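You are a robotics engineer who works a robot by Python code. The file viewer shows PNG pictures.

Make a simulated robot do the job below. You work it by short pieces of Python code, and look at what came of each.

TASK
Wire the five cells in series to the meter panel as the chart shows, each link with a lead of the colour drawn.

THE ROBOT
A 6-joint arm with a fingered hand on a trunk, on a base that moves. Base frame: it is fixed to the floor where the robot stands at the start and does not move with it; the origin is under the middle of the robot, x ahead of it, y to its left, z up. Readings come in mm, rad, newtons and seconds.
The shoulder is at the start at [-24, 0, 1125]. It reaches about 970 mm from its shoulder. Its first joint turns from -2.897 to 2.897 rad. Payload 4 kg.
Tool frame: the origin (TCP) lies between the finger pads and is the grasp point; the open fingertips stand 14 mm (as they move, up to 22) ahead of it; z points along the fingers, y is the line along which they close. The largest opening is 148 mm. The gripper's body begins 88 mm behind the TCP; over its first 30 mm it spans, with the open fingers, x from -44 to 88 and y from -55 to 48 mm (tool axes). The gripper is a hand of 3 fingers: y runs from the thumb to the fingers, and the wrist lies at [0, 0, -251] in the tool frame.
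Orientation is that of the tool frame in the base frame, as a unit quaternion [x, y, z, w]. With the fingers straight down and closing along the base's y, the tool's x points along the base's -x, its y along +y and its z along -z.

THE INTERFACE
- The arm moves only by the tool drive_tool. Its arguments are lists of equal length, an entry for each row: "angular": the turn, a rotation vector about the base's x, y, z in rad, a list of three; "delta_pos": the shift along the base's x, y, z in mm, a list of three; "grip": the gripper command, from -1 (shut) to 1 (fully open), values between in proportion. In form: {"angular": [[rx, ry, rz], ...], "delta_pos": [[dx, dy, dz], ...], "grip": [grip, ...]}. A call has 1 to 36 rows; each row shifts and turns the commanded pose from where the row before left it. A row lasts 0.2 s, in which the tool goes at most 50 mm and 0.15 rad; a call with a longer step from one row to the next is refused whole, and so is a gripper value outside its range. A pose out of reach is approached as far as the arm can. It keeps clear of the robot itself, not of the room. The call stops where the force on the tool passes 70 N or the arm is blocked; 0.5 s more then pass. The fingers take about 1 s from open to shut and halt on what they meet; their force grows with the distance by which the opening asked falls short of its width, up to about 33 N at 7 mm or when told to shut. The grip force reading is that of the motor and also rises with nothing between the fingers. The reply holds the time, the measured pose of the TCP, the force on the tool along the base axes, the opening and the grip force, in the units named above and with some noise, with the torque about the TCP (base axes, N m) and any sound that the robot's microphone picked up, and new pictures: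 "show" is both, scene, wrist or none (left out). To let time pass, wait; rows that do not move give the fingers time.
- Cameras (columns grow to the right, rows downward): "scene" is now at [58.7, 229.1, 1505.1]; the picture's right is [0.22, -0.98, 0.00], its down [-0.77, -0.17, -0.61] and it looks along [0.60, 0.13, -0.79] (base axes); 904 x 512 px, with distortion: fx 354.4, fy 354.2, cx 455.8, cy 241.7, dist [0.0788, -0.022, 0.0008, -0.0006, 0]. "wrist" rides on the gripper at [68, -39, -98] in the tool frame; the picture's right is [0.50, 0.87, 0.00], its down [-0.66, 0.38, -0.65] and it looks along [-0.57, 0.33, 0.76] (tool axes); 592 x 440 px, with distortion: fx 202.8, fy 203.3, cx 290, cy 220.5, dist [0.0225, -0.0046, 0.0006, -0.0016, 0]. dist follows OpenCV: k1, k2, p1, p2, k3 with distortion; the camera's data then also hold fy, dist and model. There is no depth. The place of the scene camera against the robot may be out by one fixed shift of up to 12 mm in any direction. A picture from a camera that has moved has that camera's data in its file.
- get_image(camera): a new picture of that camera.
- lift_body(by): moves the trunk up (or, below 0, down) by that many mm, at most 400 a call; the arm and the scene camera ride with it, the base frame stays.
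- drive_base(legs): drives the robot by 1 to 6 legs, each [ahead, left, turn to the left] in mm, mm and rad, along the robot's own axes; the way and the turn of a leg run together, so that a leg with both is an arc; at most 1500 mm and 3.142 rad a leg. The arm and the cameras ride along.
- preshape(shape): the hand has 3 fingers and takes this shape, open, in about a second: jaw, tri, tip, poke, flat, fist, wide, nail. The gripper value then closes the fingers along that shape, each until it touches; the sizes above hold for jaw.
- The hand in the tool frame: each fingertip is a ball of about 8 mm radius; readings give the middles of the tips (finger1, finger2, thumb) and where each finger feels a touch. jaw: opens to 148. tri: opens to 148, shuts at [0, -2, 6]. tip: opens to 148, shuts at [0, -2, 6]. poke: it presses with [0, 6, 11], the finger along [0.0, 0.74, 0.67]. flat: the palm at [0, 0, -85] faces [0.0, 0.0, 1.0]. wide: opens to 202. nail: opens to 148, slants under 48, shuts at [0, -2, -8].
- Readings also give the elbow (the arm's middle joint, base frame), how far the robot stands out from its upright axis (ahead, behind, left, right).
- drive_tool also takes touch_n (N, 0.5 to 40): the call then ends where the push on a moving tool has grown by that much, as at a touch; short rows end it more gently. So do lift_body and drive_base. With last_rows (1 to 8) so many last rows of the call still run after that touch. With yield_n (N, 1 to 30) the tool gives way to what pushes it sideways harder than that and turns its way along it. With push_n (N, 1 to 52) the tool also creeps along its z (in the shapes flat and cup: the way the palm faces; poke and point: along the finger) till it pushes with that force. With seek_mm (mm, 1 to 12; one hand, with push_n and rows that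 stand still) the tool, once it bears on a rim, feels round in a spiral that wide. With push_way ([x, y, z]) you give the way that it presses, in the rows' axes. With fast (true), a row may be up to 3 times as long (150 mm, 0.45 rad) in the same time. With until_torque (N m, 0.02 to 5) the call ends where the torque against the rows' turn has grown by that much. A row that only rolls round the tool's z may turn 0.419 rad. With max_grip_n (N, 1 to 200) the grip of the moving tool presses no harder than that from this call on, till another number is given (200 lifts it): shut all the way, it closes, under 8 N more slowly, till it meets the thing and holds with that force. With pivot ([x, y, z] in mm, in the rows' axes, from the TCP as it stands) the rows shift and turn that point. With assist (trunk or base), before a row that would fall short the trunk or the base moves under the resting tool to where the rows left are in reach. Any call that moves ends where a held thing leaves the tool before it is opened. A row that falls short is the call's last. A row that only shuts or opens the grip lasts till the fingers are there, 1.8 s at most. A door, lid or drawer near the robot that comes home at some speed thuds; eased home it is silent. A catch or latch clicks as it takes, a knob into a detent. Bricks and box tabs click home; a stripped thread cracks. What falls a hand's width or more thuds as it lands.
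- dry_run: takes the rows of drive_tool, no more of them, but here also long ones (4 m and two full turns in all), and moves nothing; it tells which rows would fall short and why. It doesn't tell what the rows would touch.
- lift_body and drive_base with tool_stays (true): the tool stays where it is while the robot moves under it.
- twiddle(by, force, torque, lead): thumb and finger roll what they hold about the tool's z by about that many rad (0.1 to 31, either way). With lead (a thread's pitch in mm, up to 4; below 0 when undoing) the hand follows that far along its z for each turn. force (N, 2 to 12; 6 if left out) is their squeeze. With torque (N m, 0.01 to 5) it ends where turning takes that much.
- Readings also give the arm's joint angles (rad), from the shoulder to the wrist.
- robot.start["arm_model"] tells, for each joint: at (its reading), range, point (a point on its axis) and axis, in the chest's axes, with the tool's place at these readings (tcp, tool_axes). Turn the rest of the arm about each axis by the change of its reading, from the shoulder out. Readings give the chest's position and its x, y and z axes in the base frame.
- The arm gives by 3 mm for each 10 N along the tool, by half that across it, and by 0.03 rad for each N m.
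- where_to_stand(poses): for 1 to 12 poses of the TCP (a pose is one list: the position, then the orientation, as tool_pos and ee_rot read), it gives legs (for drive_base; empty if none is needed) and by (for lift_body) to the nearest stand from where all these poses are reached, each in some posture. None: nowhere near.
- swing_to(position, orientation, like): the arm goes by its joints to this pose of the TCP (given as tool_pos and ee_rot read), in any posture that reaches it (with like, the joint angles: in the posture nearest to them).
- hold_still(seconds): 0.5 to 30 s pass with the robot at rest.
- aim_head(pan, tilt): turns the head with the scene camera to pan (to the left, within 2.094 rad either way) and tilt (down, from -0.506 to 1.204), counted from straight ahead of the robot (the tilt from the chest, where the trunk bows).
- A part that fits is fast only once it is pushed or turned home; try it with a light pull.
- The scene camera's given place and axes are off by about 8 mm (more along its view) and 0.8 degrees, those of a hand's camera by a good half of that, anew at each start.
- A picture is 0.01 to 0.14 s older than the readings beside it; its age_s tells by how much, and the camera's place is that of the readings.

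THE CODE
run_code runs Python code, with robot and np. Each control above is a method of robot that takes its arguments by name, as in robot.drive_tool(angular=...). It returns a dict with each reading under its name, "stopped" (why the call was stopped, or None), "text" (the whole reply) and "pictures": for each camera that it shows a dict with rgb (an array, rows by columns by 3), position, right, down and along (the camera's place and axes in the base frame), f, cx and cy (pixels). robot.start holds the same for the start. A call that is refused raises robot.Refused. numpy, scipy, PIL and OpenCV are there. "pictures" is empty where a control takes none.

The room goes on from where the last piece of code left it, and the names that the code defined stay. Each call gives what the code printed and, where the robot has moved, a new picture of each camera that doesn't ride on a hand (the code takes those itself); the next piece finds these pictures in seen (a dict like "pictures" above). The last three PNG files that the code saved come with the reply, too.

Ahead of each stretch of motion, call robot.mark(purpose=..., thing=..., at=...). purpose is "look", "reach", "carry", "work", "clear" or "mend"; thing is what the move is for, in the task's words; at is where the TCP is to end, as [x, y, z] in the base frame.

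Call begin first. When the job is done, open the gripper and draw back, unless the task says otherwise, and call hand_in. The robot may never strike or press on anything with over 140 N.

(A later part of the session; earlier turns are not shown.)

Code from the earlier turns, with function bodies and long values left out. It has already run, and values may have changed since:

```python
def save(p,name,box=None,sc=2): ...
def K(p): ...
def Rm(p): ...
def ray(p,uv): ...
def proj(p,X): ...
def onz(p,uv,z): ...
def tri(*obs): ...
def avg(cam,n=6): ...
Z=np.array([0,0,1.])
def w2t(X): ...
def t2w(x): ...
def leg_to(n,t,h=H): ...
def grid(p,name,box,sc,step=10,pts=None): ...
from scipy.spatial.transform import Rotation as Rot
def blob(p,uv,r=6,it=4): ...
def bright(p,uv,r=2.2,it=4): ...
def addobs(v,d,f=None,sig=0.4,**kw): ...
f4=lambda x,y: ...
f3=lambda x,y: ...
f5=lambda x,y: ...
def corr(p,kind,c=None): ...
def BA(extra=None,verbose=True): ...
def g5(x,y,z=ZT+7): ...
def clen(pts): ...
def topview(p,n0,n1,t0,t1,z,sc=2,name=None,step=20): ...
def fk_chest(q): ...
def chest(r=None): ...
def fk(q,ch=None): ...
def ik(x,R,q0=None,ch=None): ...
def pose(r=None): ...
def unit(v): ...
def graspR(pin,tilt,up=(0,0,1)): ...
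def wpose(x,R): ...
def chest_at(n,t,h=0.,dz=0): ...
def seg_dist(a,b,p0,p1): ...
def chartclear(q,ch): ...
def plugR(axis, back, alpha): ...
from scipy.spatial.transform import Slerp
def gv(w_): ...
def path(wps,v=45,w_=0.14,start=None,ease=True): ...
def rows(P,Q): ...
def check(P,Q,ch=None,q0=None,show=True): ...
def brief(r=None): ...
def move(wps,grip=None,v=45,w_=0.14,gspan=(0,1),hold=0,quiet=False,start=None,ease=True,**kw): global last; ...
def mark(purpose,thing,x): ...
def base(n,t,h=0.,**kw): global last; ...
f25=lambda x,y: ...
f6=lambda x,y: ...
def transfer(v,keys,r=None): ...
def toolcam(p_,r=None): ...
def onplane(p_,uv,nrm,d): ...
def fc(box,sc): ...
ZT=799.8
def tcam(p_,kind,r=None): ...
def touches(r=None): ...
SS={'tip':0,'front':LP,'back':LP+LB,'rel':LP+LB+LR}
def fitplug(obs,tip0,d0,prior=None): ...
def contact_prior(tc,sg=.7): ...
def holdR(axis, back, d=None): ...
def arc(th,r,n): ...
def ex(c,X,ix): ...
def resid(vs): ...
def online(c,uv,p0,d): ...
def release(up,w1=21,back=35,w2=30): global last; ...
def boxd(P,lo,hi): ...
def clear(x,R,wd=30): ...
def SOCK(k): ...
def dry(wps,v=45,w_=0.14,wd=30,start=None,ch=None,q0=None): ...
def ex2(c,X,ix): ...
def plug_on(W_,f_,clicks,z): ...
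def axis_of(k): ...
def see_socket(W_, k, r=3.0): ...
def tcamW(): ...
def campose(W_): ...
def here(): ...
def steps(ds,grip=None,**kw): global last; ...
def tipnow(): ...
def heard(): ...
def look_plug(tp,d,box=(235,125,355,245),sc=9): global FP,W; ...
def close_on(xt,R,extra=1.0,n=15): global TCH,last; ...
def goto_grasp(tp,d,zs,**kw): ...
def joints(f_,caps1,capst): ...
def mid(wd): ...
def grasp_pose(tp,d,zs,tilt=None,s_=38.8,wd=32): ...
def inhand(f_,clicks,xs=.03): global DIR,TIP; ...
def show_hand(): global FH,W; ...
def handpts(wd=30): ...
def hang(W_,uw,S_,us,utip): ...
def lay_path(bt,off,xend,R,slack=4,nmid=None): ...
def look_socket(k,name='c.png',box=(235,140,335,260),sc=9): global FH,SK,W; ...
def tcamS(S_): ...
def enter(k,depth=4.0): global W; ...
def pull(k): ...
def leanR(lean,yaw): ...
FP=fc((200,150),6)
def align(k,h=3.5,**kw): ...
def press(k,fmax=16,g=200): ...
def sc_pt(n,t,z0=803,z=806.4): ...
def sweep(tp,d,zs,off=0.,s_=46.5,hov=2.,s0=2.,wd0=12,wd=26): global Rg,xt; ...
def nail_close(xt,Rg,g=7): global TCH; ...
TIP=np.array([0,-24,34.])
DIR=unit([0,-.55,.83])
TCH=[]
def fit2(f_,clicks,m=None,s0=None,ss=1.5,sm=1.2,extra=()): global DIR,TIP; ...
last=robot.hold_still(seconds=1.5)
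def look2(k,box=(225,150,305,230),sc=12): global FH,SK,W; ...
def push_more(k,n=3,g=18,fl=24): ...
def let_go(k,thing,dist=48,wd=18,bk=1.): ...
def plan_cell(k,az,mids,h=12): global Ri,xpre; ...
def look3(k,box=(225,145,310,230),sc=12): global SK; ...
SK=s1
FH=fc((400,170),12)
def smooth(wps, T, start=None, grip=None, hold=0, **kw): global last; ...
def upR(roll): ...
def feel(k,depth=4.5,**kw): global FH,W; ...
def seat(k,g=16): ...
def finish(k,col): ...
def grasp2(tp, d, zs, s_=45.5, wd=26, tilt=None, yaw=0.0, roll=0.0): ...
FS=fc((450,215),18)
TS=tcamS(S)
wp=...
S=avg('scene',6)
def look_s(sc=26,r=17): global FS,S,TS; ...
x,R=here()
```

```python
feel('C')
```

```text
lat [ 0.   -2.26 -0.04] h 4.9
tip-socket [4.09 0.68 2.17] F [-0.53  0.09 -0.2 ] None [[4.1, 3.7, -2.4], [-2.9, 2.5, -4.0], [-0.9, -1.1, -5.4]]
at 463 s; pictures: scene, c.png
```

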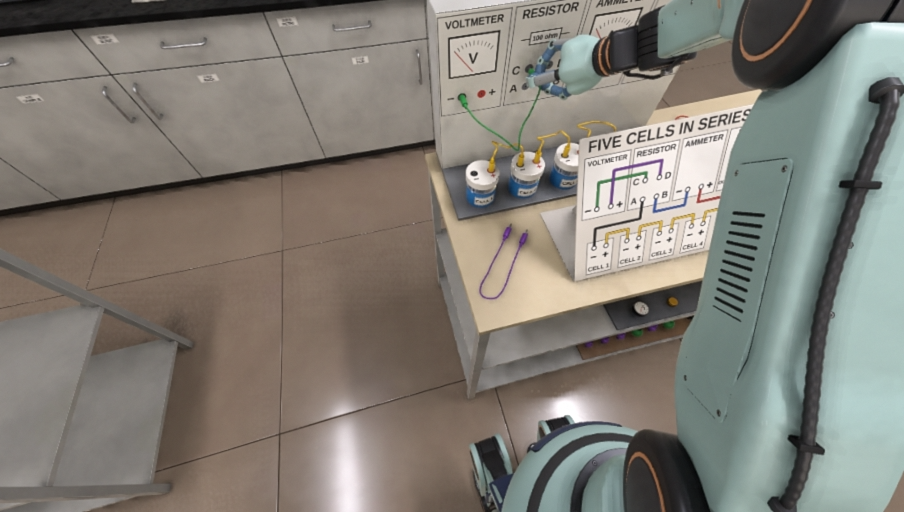

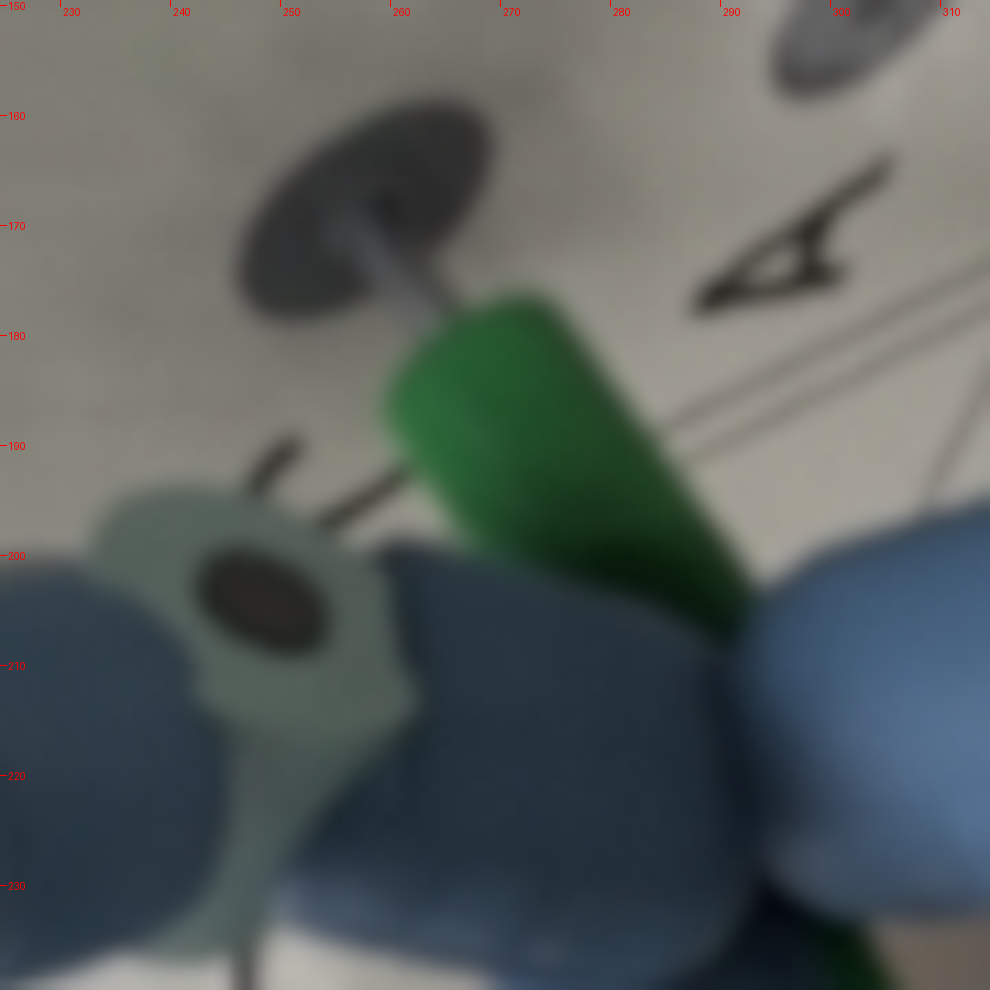

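```python
def seat(k,g=16):
    ax=axis_of(k); e=SK-tipnow(); dep=e@ax; lat=(e-dep*ax)*.7; todo=15.5-dep+2.5; n=int(np.ceil(todo/2.2))
    steps([(lat if i==0 else 0)-ax*todo/n for i in range(n)]+[0*ax]*2,touch_n=20,max_grip_n=g); ok=bool(heard())
    print('depth %.1f'%-((tipnow()-SK)@ax),'F',w2t(last['force']),last['stopped'] and 'touch',heard(),touches())
    if not ok and any(touches()[:2]): ok=push_more(k,5,g+2)
    return ok
finish('C','green')
```

```text
depth 15.6 F [-9.48  0.95 -0.3 ] None [] [[4.2, 4.4, -1.7], [-3.7, 3.3, -3.3], None]
depth 16.8 F [-10.37   1.02   1.6 ] ['heard: snap'] [[4.2, 3.6, -1.9], [-3.7, 2.8, -3.2], None]
snap True
pull 2.4 N, moved 1.5 []
True
at 467 s; pictures: scene, w.png
```

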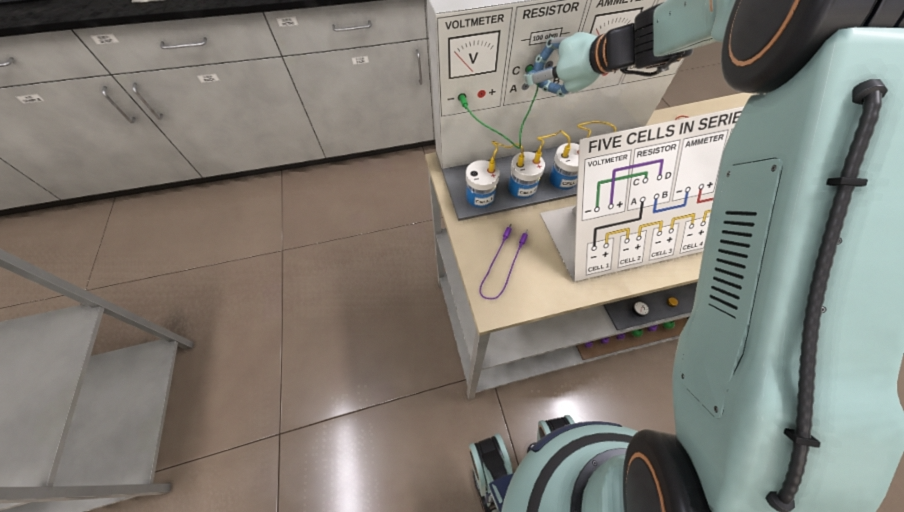

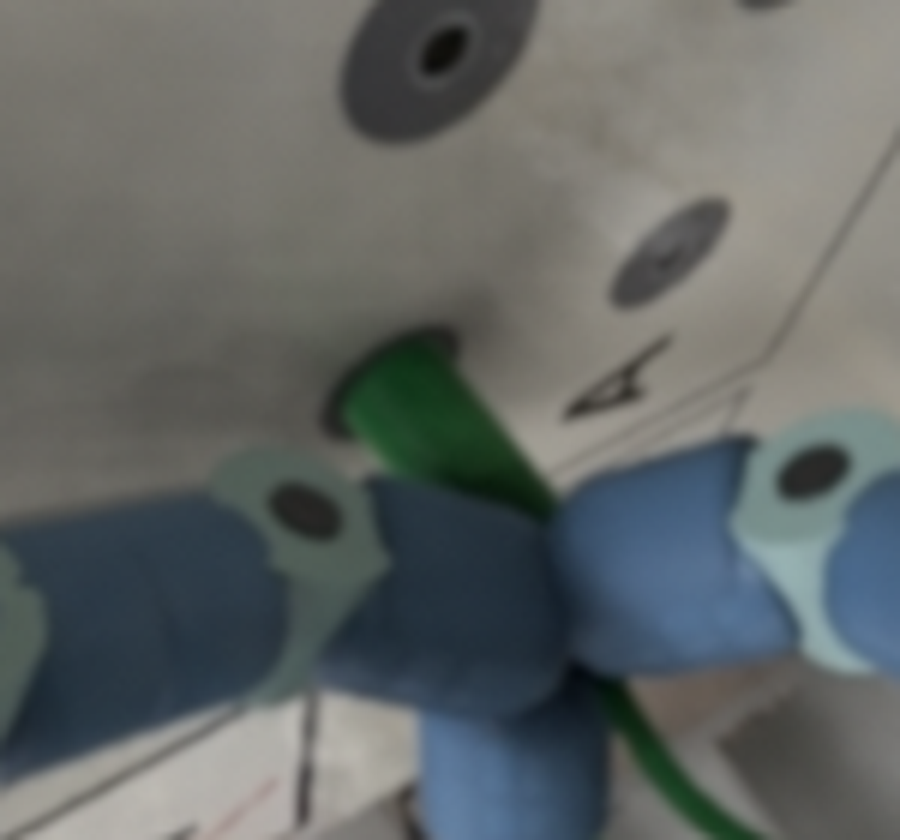

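```python
S=avg('scene',12); topview(corr(S,'s'),500,880,-420,-40,804,2.6,'t.png')
w0=let_go('C','green lead in resistor C',50,wd=22,bk=1.)
```

```text
at 469 s; pictures: scene, t.png
```

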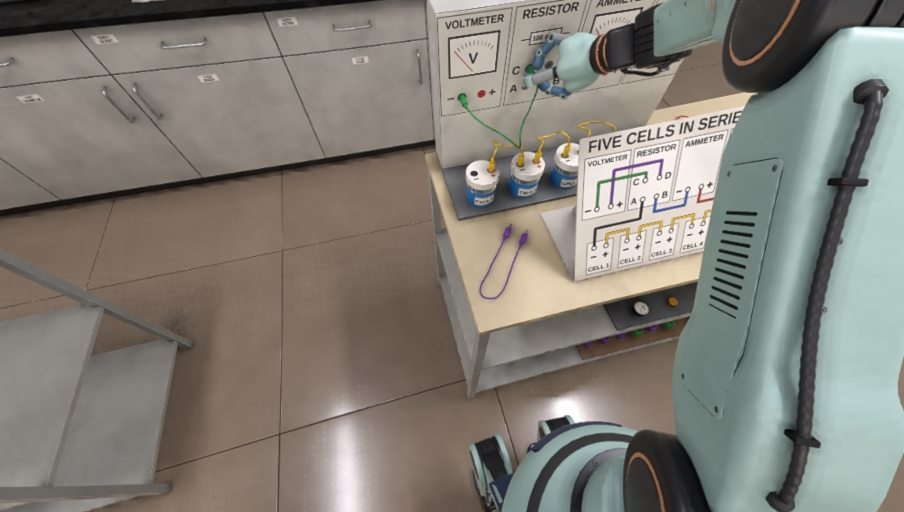

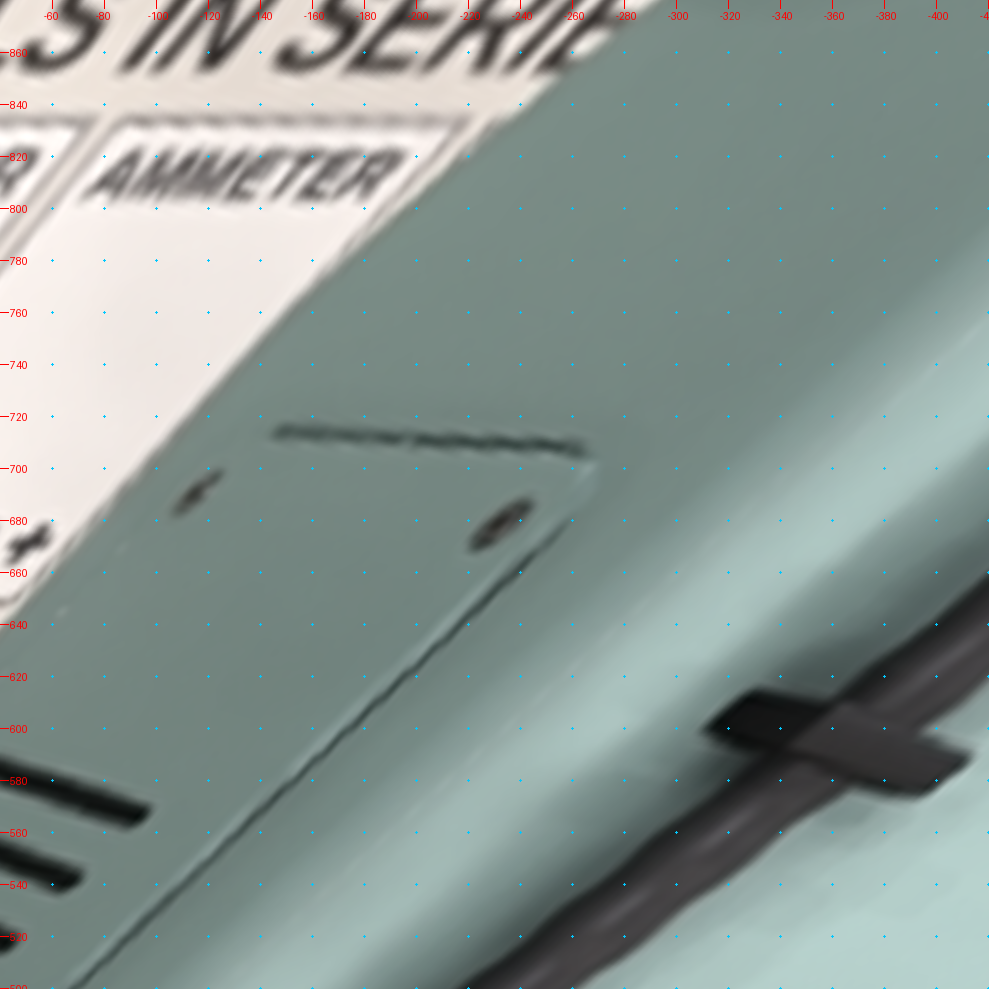

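```python
x,R=here()
wp=w0+[((780,365,1120),leanR(-20,160)),((745,380,1160),leanR(-8,-110))]
o=dry(wp,w_=.149,wd=22)
```

```text
rows 21 ikerr 0.0 maxdq 0.17 chart fore/hand 148 112 q min [0.27, 0.39, 1.21, 0.08, 0.79, 0.59] max [0.48, 0.61, 1.61, 1.32, 1.27, 2.06] end [0.27, 0.4, 1.21, 0.08, 1.27, 0.59]
{'panel': (3, 11, 0), 'chart': (72, 17, 2), 'table': (227, 1, 0), 'lids': (130, 2, 0), 'plugs': (4, 0, 0)}
every row is in reach
at 469 s; pictures: scene
```

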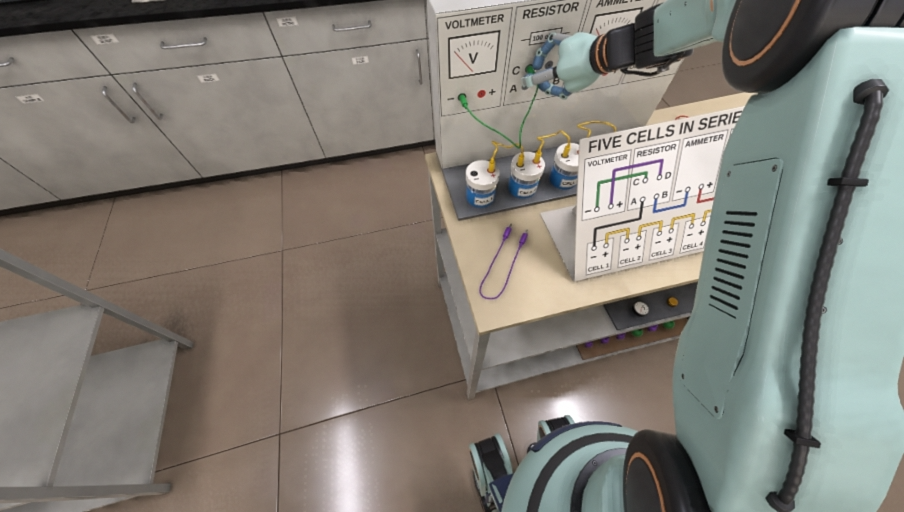

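```python
mark('reach','loose red lead',(822,-232,808))
move(wp,w_=.149,grip=gv(26))
base(184,-100)
S=avg('scene',8); topview(corr(S,'s'),500,965,-425,-20,804,2.3,'t.png'); W=avg('wrist',4); save(W,'w.png',None,2)
```

```text
t=473.3 x [ 744.45  379.67 1160.7 ] z [0.136, 0.002, -0.991] y [0.637, -0.766, 0.086] F [0.6  0.22 0.7 ] w 25.0 gf 0.0 tips [[17.6, 10.4, -7.8], [-18.0, 9.5, -7.9], [-0.1, -20.8, -7.8]] stop None
  | joints allow a turn about the tool's z of: [2.269, -3.491]
  | stops so far: 1
t=478.9 x [ 747.32 -230.82 1159.3 ] z [0.136, 0.002, -0.991] y [0.635, -0.768, 0.085] F [-0.41 -0.68  0.  ] w 25.0 gf 0.0 tips [[17.6, 10.4, -7.8], [-18.0, 9.5, -7.9], [-0.1, -20.8, -7.8]] stop None
  | stops so far: 1
base [185.17 -90.75   0.  ] 0.004 [631.0, 278.0, 347.0, 260.0]
at 479 s; pictures: scene, t.png, w.png
```

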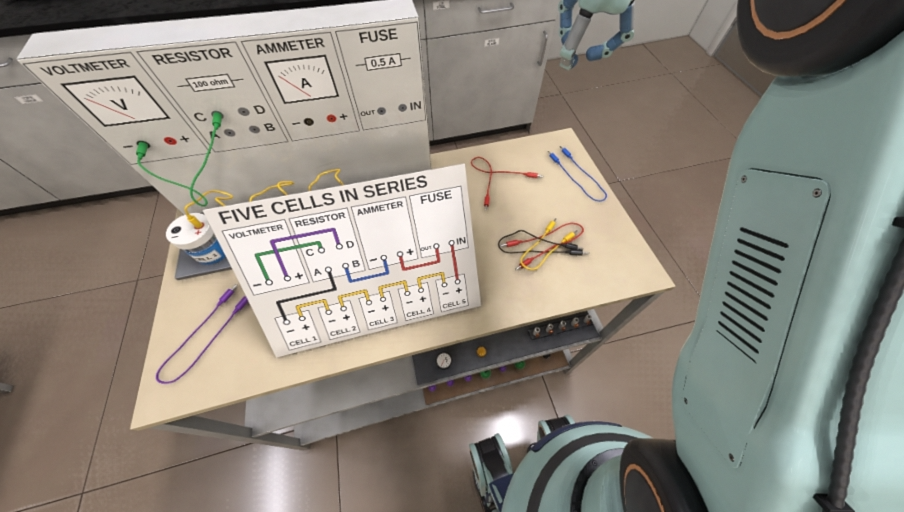

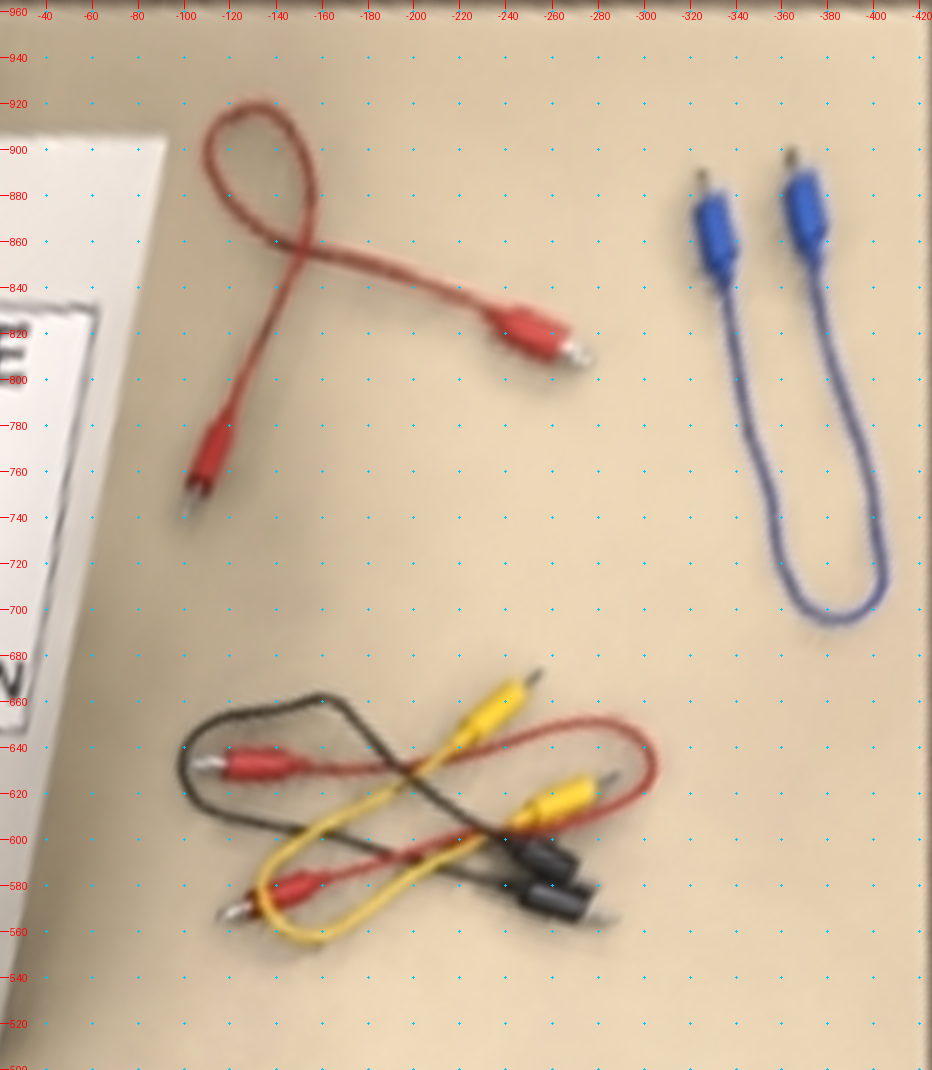

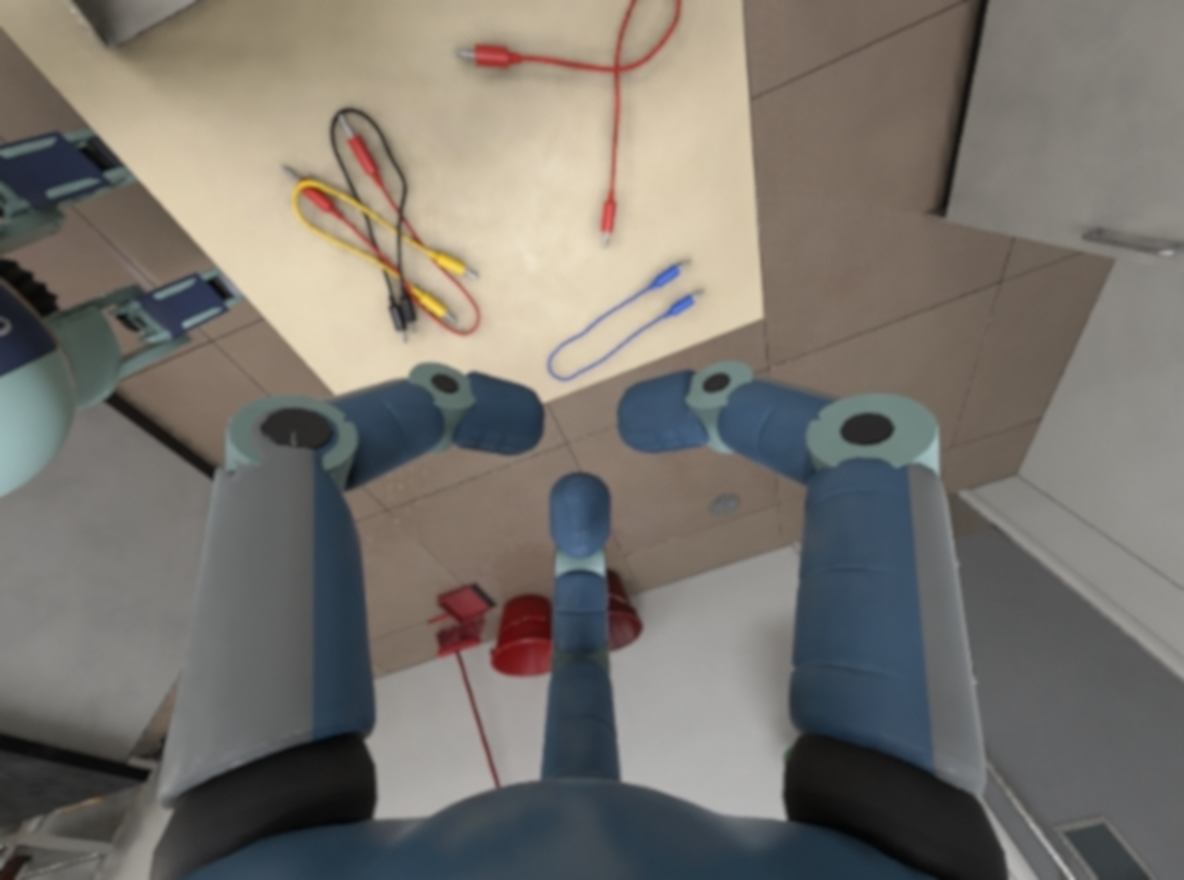

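```python
d=unit([-.39,-.92,0]); tp=np.array([805,-276,806.4]); xt,Rg=grasp_pose(tp,d,ZT+1,s_=45.5,wd=26); print(xt,clear(xt,Rg,26))
x,R=here(); Rh=Slerp([0,1],Rot.from_matrix([R,Rg]))([.55,.92]).as_matrix()
wp=[((790,-240,990),Rh[0]),(xt+[0,0,55],Rh[1]),(xt+[0,0,10],Rg)]; o=dry(wp,w_=.149,wd=26)
if o[:,0].max()<1:
    move(wp,w_=.149,hold=1); look_plug(tp,d,(225,125,345,245))
```

```text
[ 817.55 -246.39  807.19] {'panel': (90, 20), 'chart': (194, 20), 'table': (1, 0), 'lids': (176, 20), 'plugs': (304, 20)}
rows 16 ikerr 0.0 maxdq 0.12 chart fore/hand 116 234 q min [0.06, 0.41, 0.51, -0.49, 1.27, -1.08] max [0.27, 1.31, 1.2, 0.08, 1.53, 0.59] end [0.06, 1.31, 0.53, -0.49, 1.38, -1.08]
{'panel': (90, 20, 16), 'chart': (149, 15, 9), 'table': (11, 0, 16), 'lids': (182, 20, 16), 'plugs': (307, 20, 16)}
every row is in reach
t=482.7 x [ 816.73 -242.46  818.  ] z [-0.194, -0.458, -0.867] y [0.335, 0.8, -0.498] F [-0.6 -0.8  0.6] w 25.0 gf 0.0 tips [[17.6, 10.4, -7.8], [-18.0, 9.5, -7.9], [-0.1, -20.8, -7.8]] stop None
  | joints allow a turn about the tool's z of: [4.014, -1.92]
  | stops so far: 1
pred {'tip': [277.0, 473.0], 'front': [432.0, 607.0], 'back': [702.0, 841.0], 'rel': [807.0, 932.0]}
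at 483 s; pictures: scene, c.png
```

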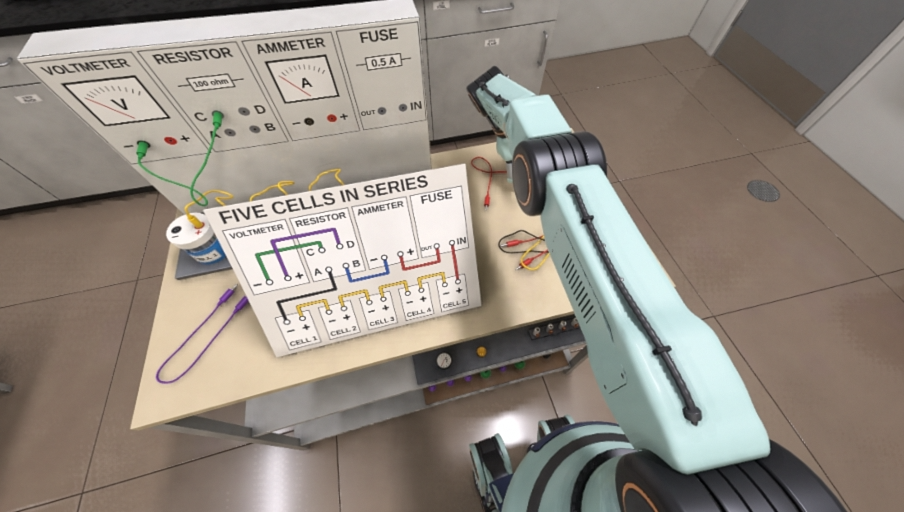

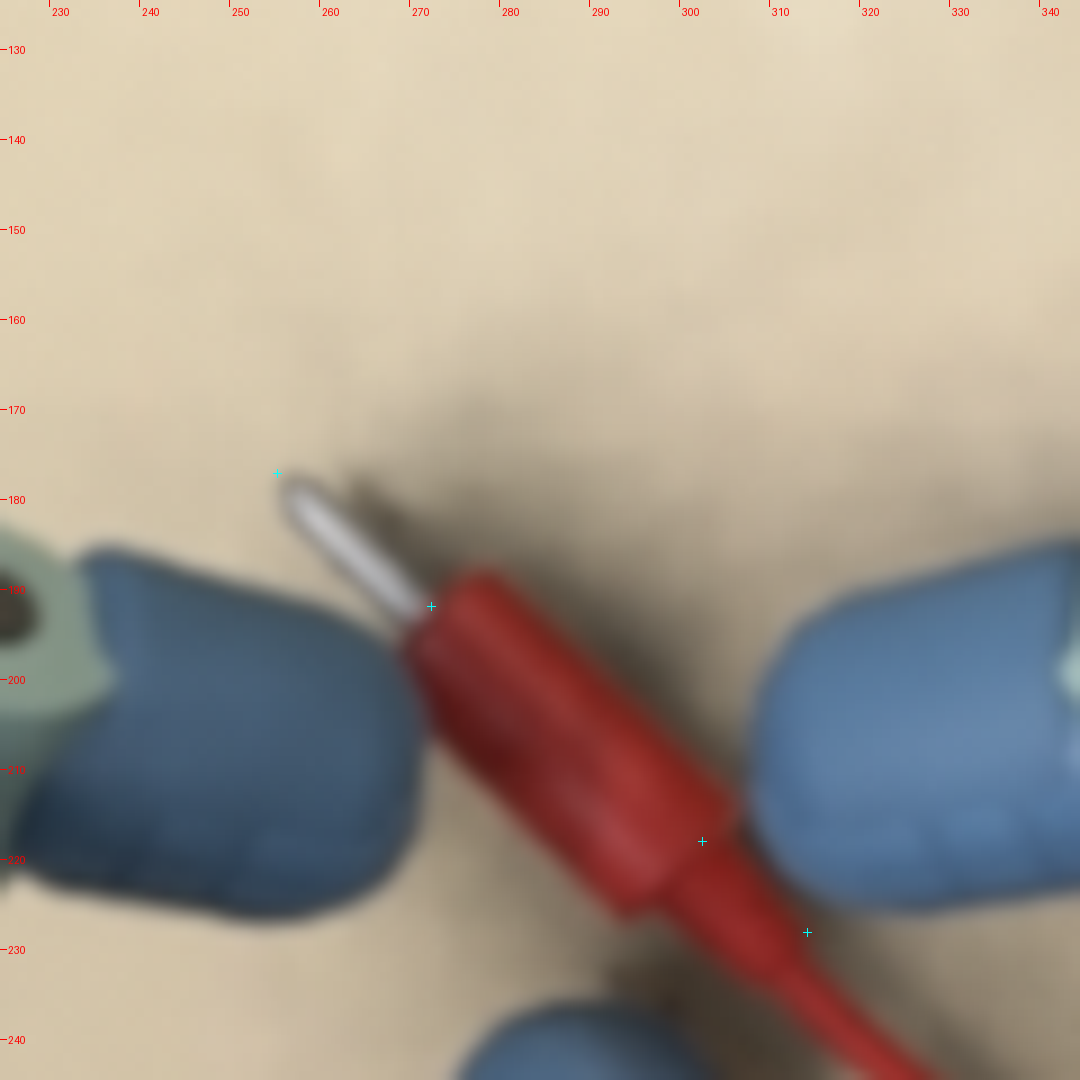

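```python
def pick(clicks,zs,s_=46.,**gp):
    global tp,d,xt,Rg
    tp,d=plug_on(W,FP,clicks,zs); xt,R2=grasp2(tp,d,zs,s_=s_,**gp); x,R=here(); ang=np.degrees(Rot.from_matrix(R2@R.T).magnitude()); print(xt-x,'turn %.1f'%ang)
    if ang>2.5: Rg=R2; move([(xt+[0,0,min(5,x[2]-xt[2])],Rg)],v=5,w_=.08,start=(x,R),quiet=True,ease=False)
    nail_close(xt,Rg)
def lift(dv,h=34):
    dv=np.array([dv[0],dv[1],0.]); x0=here()[0]
    steps([dv*.1+[0,0,h*.18],dv*.4+[0,0,h*.36],dv*.5+[0,0,h*.46],0*Z],max_grip_n=9)
    if last['stopped'] and all(touches()[:2]):
        e=x0+dv+[0,0,h]-here()[0]; steps([e/2,e/2,0*e])
    brief(); show_hand()
pick({'tip':(286,480),'front':(433,620),'back':(680,862),'rel':(783,965)},ZT+1)
mark('carry','red lead, first plug to fuse OUT',SOCK('OUT')-[50,0,0])
lift((3,12))
```

```text
plug tip [ 804.6  -275.21  807.2 ] dir [-0.45 -0.89  0.  ] scale 0.98
[ 1.48 -3.4  -9.8 ] turn 4.1
down [-1.94 -0.44  6.  ] [-0.09 -0.53  0.5 ] [None, None, None]
closed [[10.0, 4.0, -8.5], [-9.8, 4.8, -8.9], [0.6, -7.8, -10.8]] [[4.0, 5.8, -0.9], [-2.7, 5.0, -1.2], [-0.6, -2.9, -3.0]] 6.6 [-0.8  0.6  0.8]
t=488.3 x [ 818.58 -229.55  842.3 ] z [-0.229, -0.452, -0.862] y [0.391, 0.769, -0.506] F [-0.15  0.33  0.6 ] w 6.5 gf 8.8 tips [[11.2, 3.2, -8.9], [-10.1, 2.8, -8.6], [0.9, -7.2, -11.0]] stop None
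  | touch: [[4.2, 3.8, -1.4], [-2.9, 3.3, -2.6], -]
  | joints allow a turn about the tool's z of: [4.014, -1.92]
  | stops so far: 1
at 488 s; pictures: scene, c.png
```

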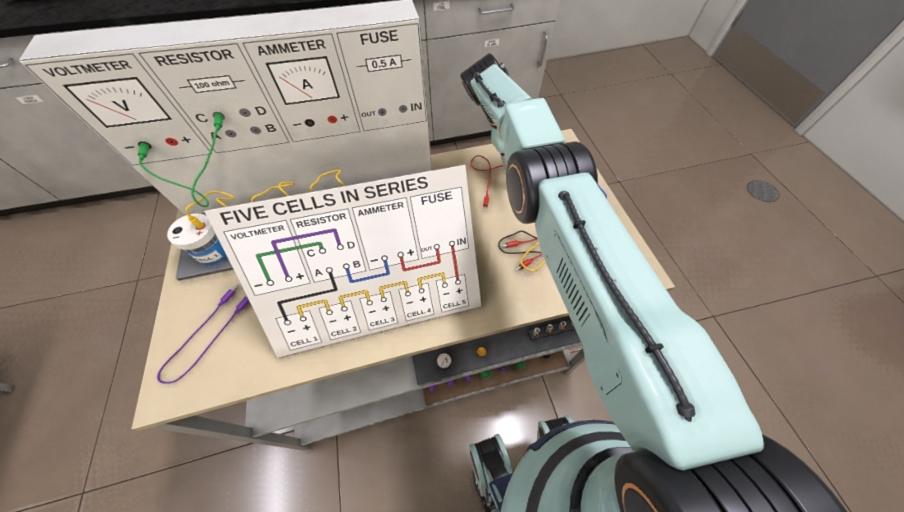

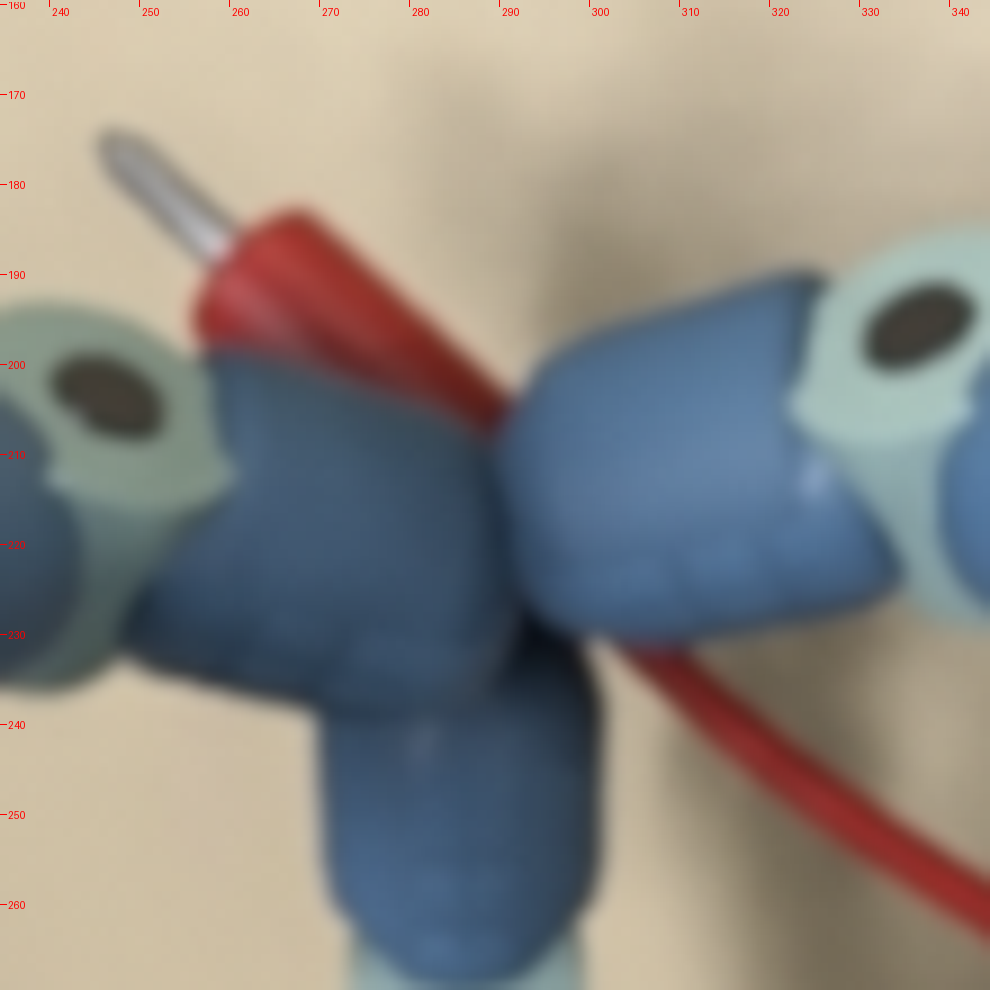

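```python
def nail_close(xt,Rg,g=7):
    global TCH
    for it in range(3):
        x,_=here(); e=xt-x; k=max(2,int(np.ceil((-e[2]+2)/1.6)))
        steps([np.array([e[0]*(i==0),e[1]*(i==0),0])*(it==0)+[0,0,min(e[2]-2,-2)/k] for i in range(k)],touch_n=3.5); e=here()[0]-xt; print('down',e,w2t(last['force']),touches())
        if any(touches()) and e[2]<2.5 or e[2]<-1.5: break
    dd=(Rg@np.array([0,5.5,0])+[0,0,-.7])/3
    steps([dd]*3+[0*dd],grip=[gv(19),gv(12),gv(6),-1.],max_grip_n=g); print('closed',last['fingertips'],touches(),last['gripper_force'],w2t(last['force'])); TCH=[]
x,R=here(); mark('mend','regrip the red plug',x-[0,0,33])
e=np.array([0,-4,812-x[2]]); steps([e*.4,e*.4,e*.2,0*e])
dd=-(Rg@np.array([0,5.5,0]))/2; steps([dd+[0,0,.5],dd+[0,0,.5],0*dd],grip=[gv(16),gv(26),gv(26)]); brief()
look_plug(tp,d,(225,125,345,245))
```

```text
t=492.9 x [ 817.85 -238.1   815.7 ] z [-0.229, -0.452, -0.862] y [0.391, 0.769, -0.506] F [-0.48 -0.41  0.4 ] w 25.6 gf 0.1 tips [[18.1, 9.8, -8.3], [-19.5, 9.7, -8.8], [0.6, -20.7, -7.8]] stop None
  | joints allow a turn about the tool's z of: [4.014, -1.92]
  | stops so far: 1
pred {'tip': [208.0, 506.0], 'front': [362.0, 639.0], 'back': [631.0, 875.0], 'rel': [735.0, 967.0]}
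at 493 s; pictures: scene, c.png
```

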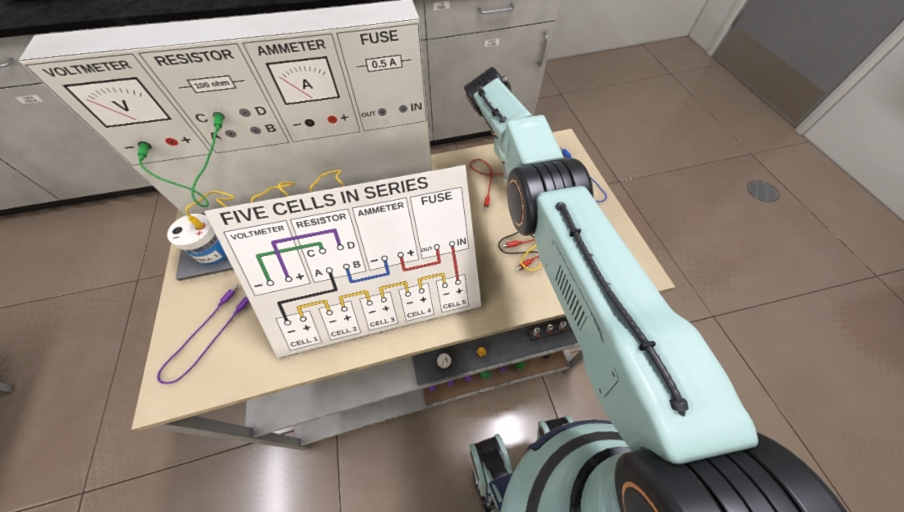

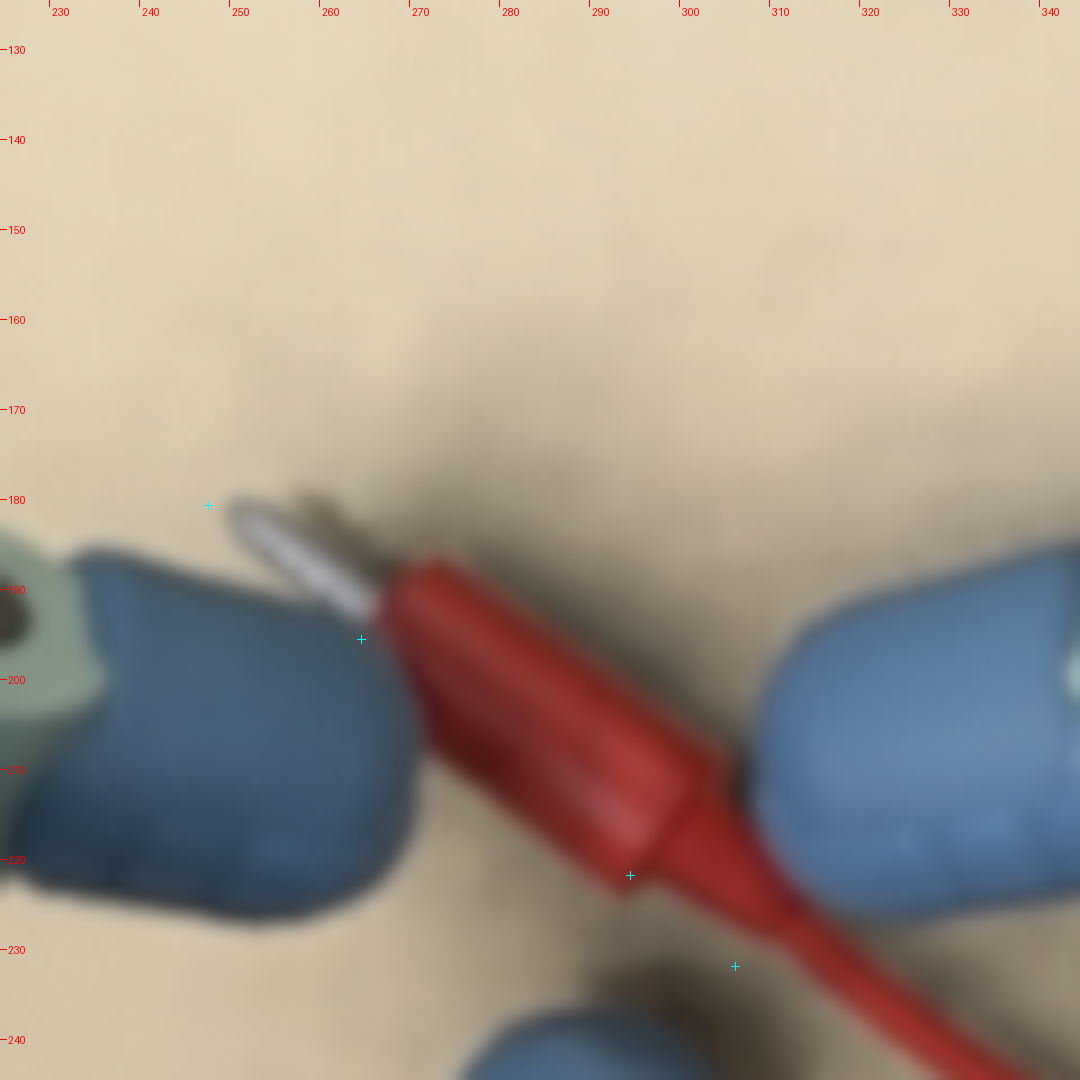

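```python
pick({'tip':(232,506),'front':(393,620),'back':(675,828),'rel':(793,920)},ZT+1)
mark('carry','red lead, first plug to fuse OUT',SOCK('OUT')-[50,0,0])
lift((3,12))
```

```text
plug tip [ 803.85 -273.47  807.2 ] dir [-0.37 -0.93  0.  ] scale 0.98
[-1.41 -4.16 -7.11] turn 5.5
down [-0.25  0.87 -0.51] [-0.6   0.95  3.6 ] [[18.2, 16.2, -1.4], [-19.4, 14.7, -0.3], None]
closed [[11.0, 6.0, -12.2], [-11.1, 6.1, -10.9], [0.6, -12.5, -12.5]] [[3.1, 5.9, -4.3], [-5.8, 3.1, -3.9], [-0.6, -7.0, -5.4]] 7.0 [ 0.29 -0.29  8.2 ]
t=497.9 x [ 820.61 -225.63  835.9 ] z [-0.181, -0.467, -0.866] y [0.315, 0.806, -0.5] F [-0.14 -0.03  0.1 ] w 9.4 gf 9.0 tips [[9.9, 4.8, -10.1], [-9.6, 5.5, -10.4], [0.4, -9.9, -11.0]] stop None
  | touch: [[3.0, 5.6, -3.3], [-3.8, 5.9, -3.5], [0.1, -4.5, -2.5]]
  | joints allow a turn about the tool's z of: [4.014, -1.92]
  | stops so far: 1
at 498 s; pictures: scene, c.png
```

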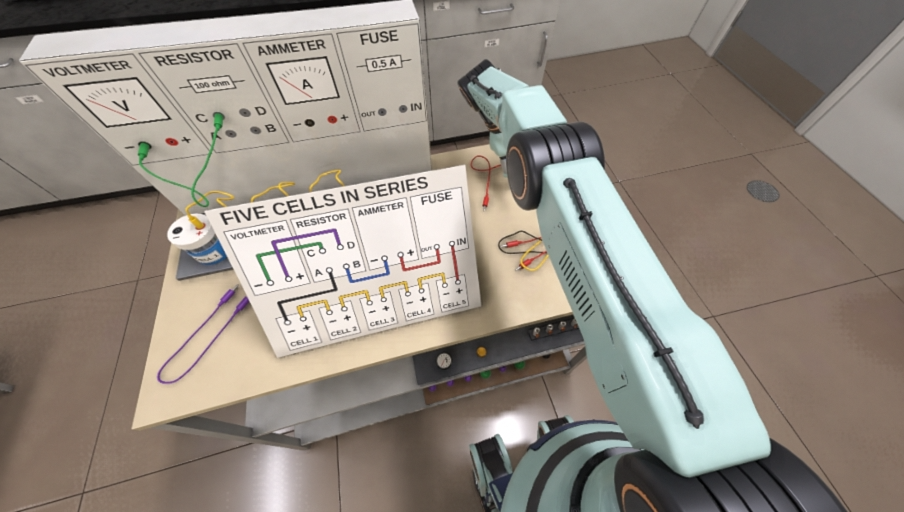

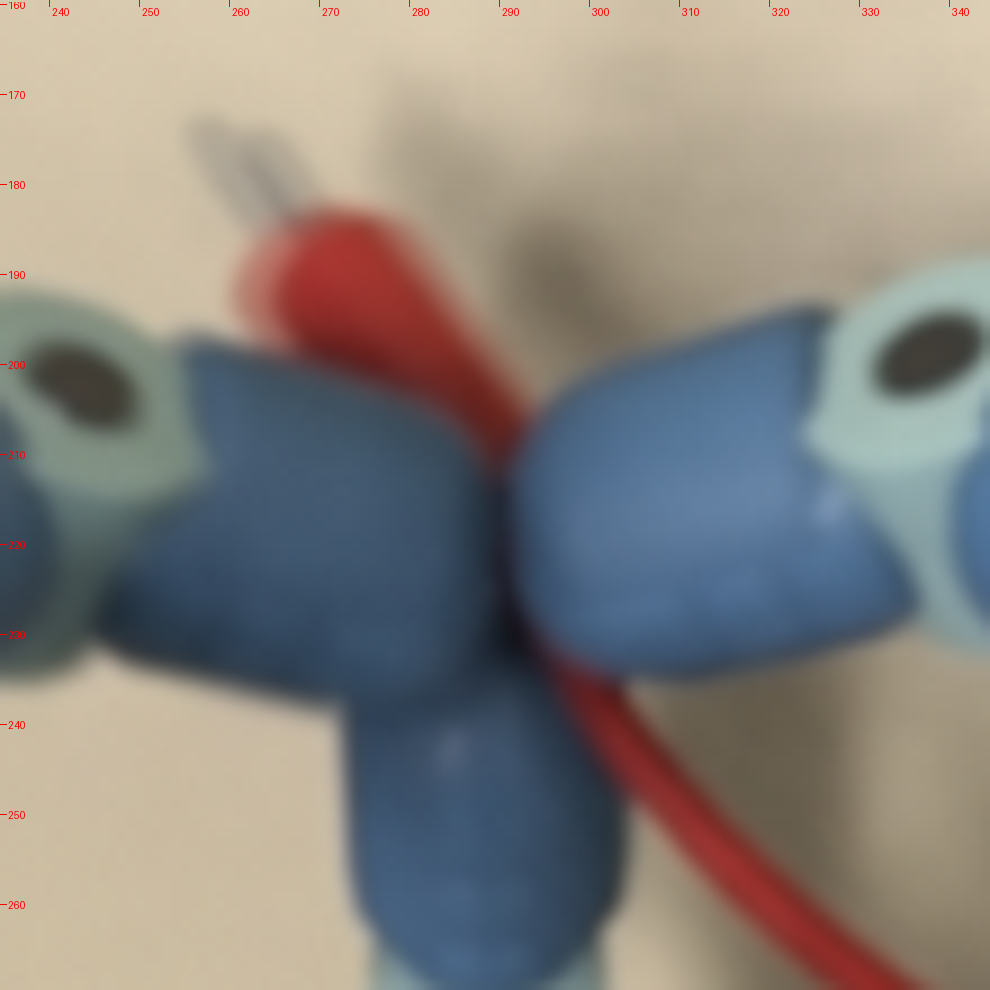

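```python
last=robot.hold_still(seconds=.5); print(touches()); show_hand()
```

```text
[[3.0, 2.6, -3.4], [-3.0, 2.9, -4.0], [-0.6, -1.5, -6.3]]
at 499 s; pictures: scene, c.png
```

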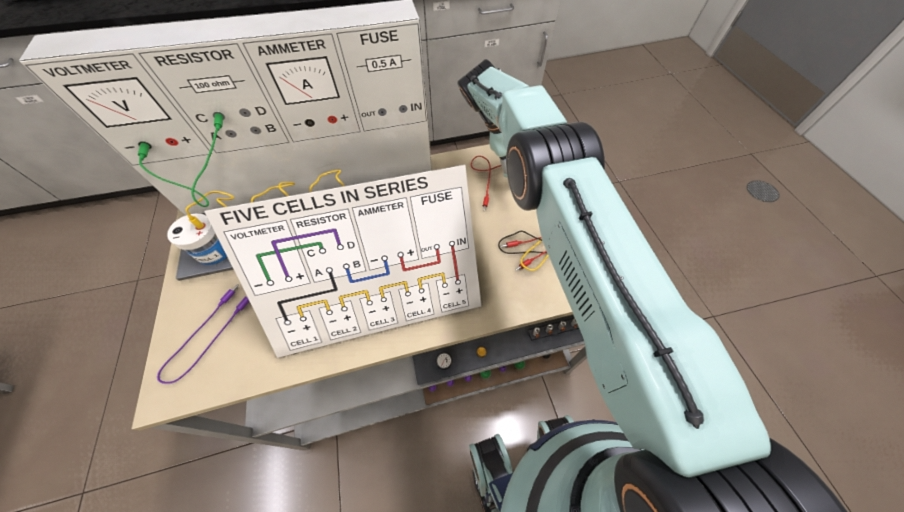

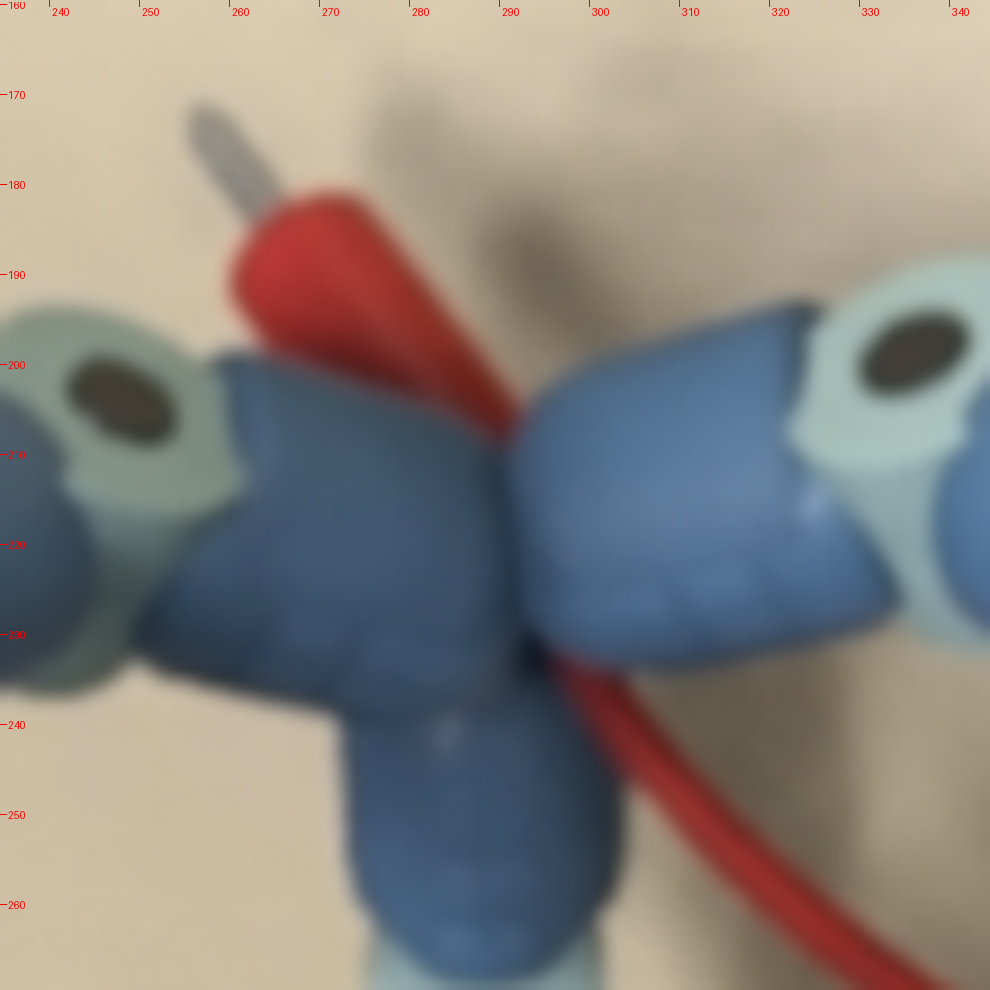

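```python
fit2(FH,{'tip':(195,106),'front':(298,255)},s0=47.6,ss=.8)
x,R=here(); Ri=upR(20); xpre=SOCK('OUT')-[10,0,0]-Ri@TIP; Rh=Slerp([0,1],Rot.from_matrix([R,Ri]))([.2,.5,.8,.92]).as_matrix()
wpa=[((825,-190,930),Rh[0]),((818,-160,1060),Rh[1]),((812,-152,1178),Rh[2])]
wpb=[((812,-145,1160),Rh[2]),((815,-60,1130),Rh[3]),((820,35,1070),Ri),(xpre+[-12,-10,8],Ri),(xpre,Ri)]
o=dry(wpa+wpb,wd=5); print(np.round(o[:,4:],2)[::3]); print(clear(xpre+[26,0,0],Ri,5))
```

```text
tip [ -0.43 -26.18  33.4 ] dir [0.004, -0.62, 0.784] alpha 38.3 res [ 0.2  0.5 -0.5 -1.2  0.  -0.5  0.2  0.2 -0.7] sd [0.69 0.37 1.06]
s 47.0
rows 20 ikerr 0.0 maxdq 0.16 chart fore/hand 104 66 q min [-0.47, 0.25, 0.58, -1.72, 0.51, -1.89] max [0.03, 1.27, 1.82, -0.5, 1.38, -1.08] end [-0.47, 0.59, 1.69, -1.69, 0.61, -1.44]
{'panel': (33, 20, 3), 'chart': (30, 18, 19), 'table': (32, 5, 0), 'lids': (95, 7, 20), 'plugs': (80, 7, 20)}
every row is in reach
[[ 0.03  1.27  0.58 -0.5   1.38 -1.08]
 [-0.06  0.99  0.97 -0.68  1.21 -1.16]
 [-0.13  0.72  1.3  -0.9   1.04 -1.31]
 [-0.15  0.47  1.55 -1.08  0.86 -1.52]
 [-0.11  0.25  1.7  -1.13  0.62 -1.89]
 [-0.24  0.28  1.82 -1.46  0.51 -1.71]
 [-0.41  0.46  1.8  -1.7   0.57 -1.47]]
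{'panel': (13, 11), 'chart': (46, 19), 'table': (195, 6), 'lids': (97, 7), 'plugs': (86, 7)}
at 499 s; pictures: scene
```

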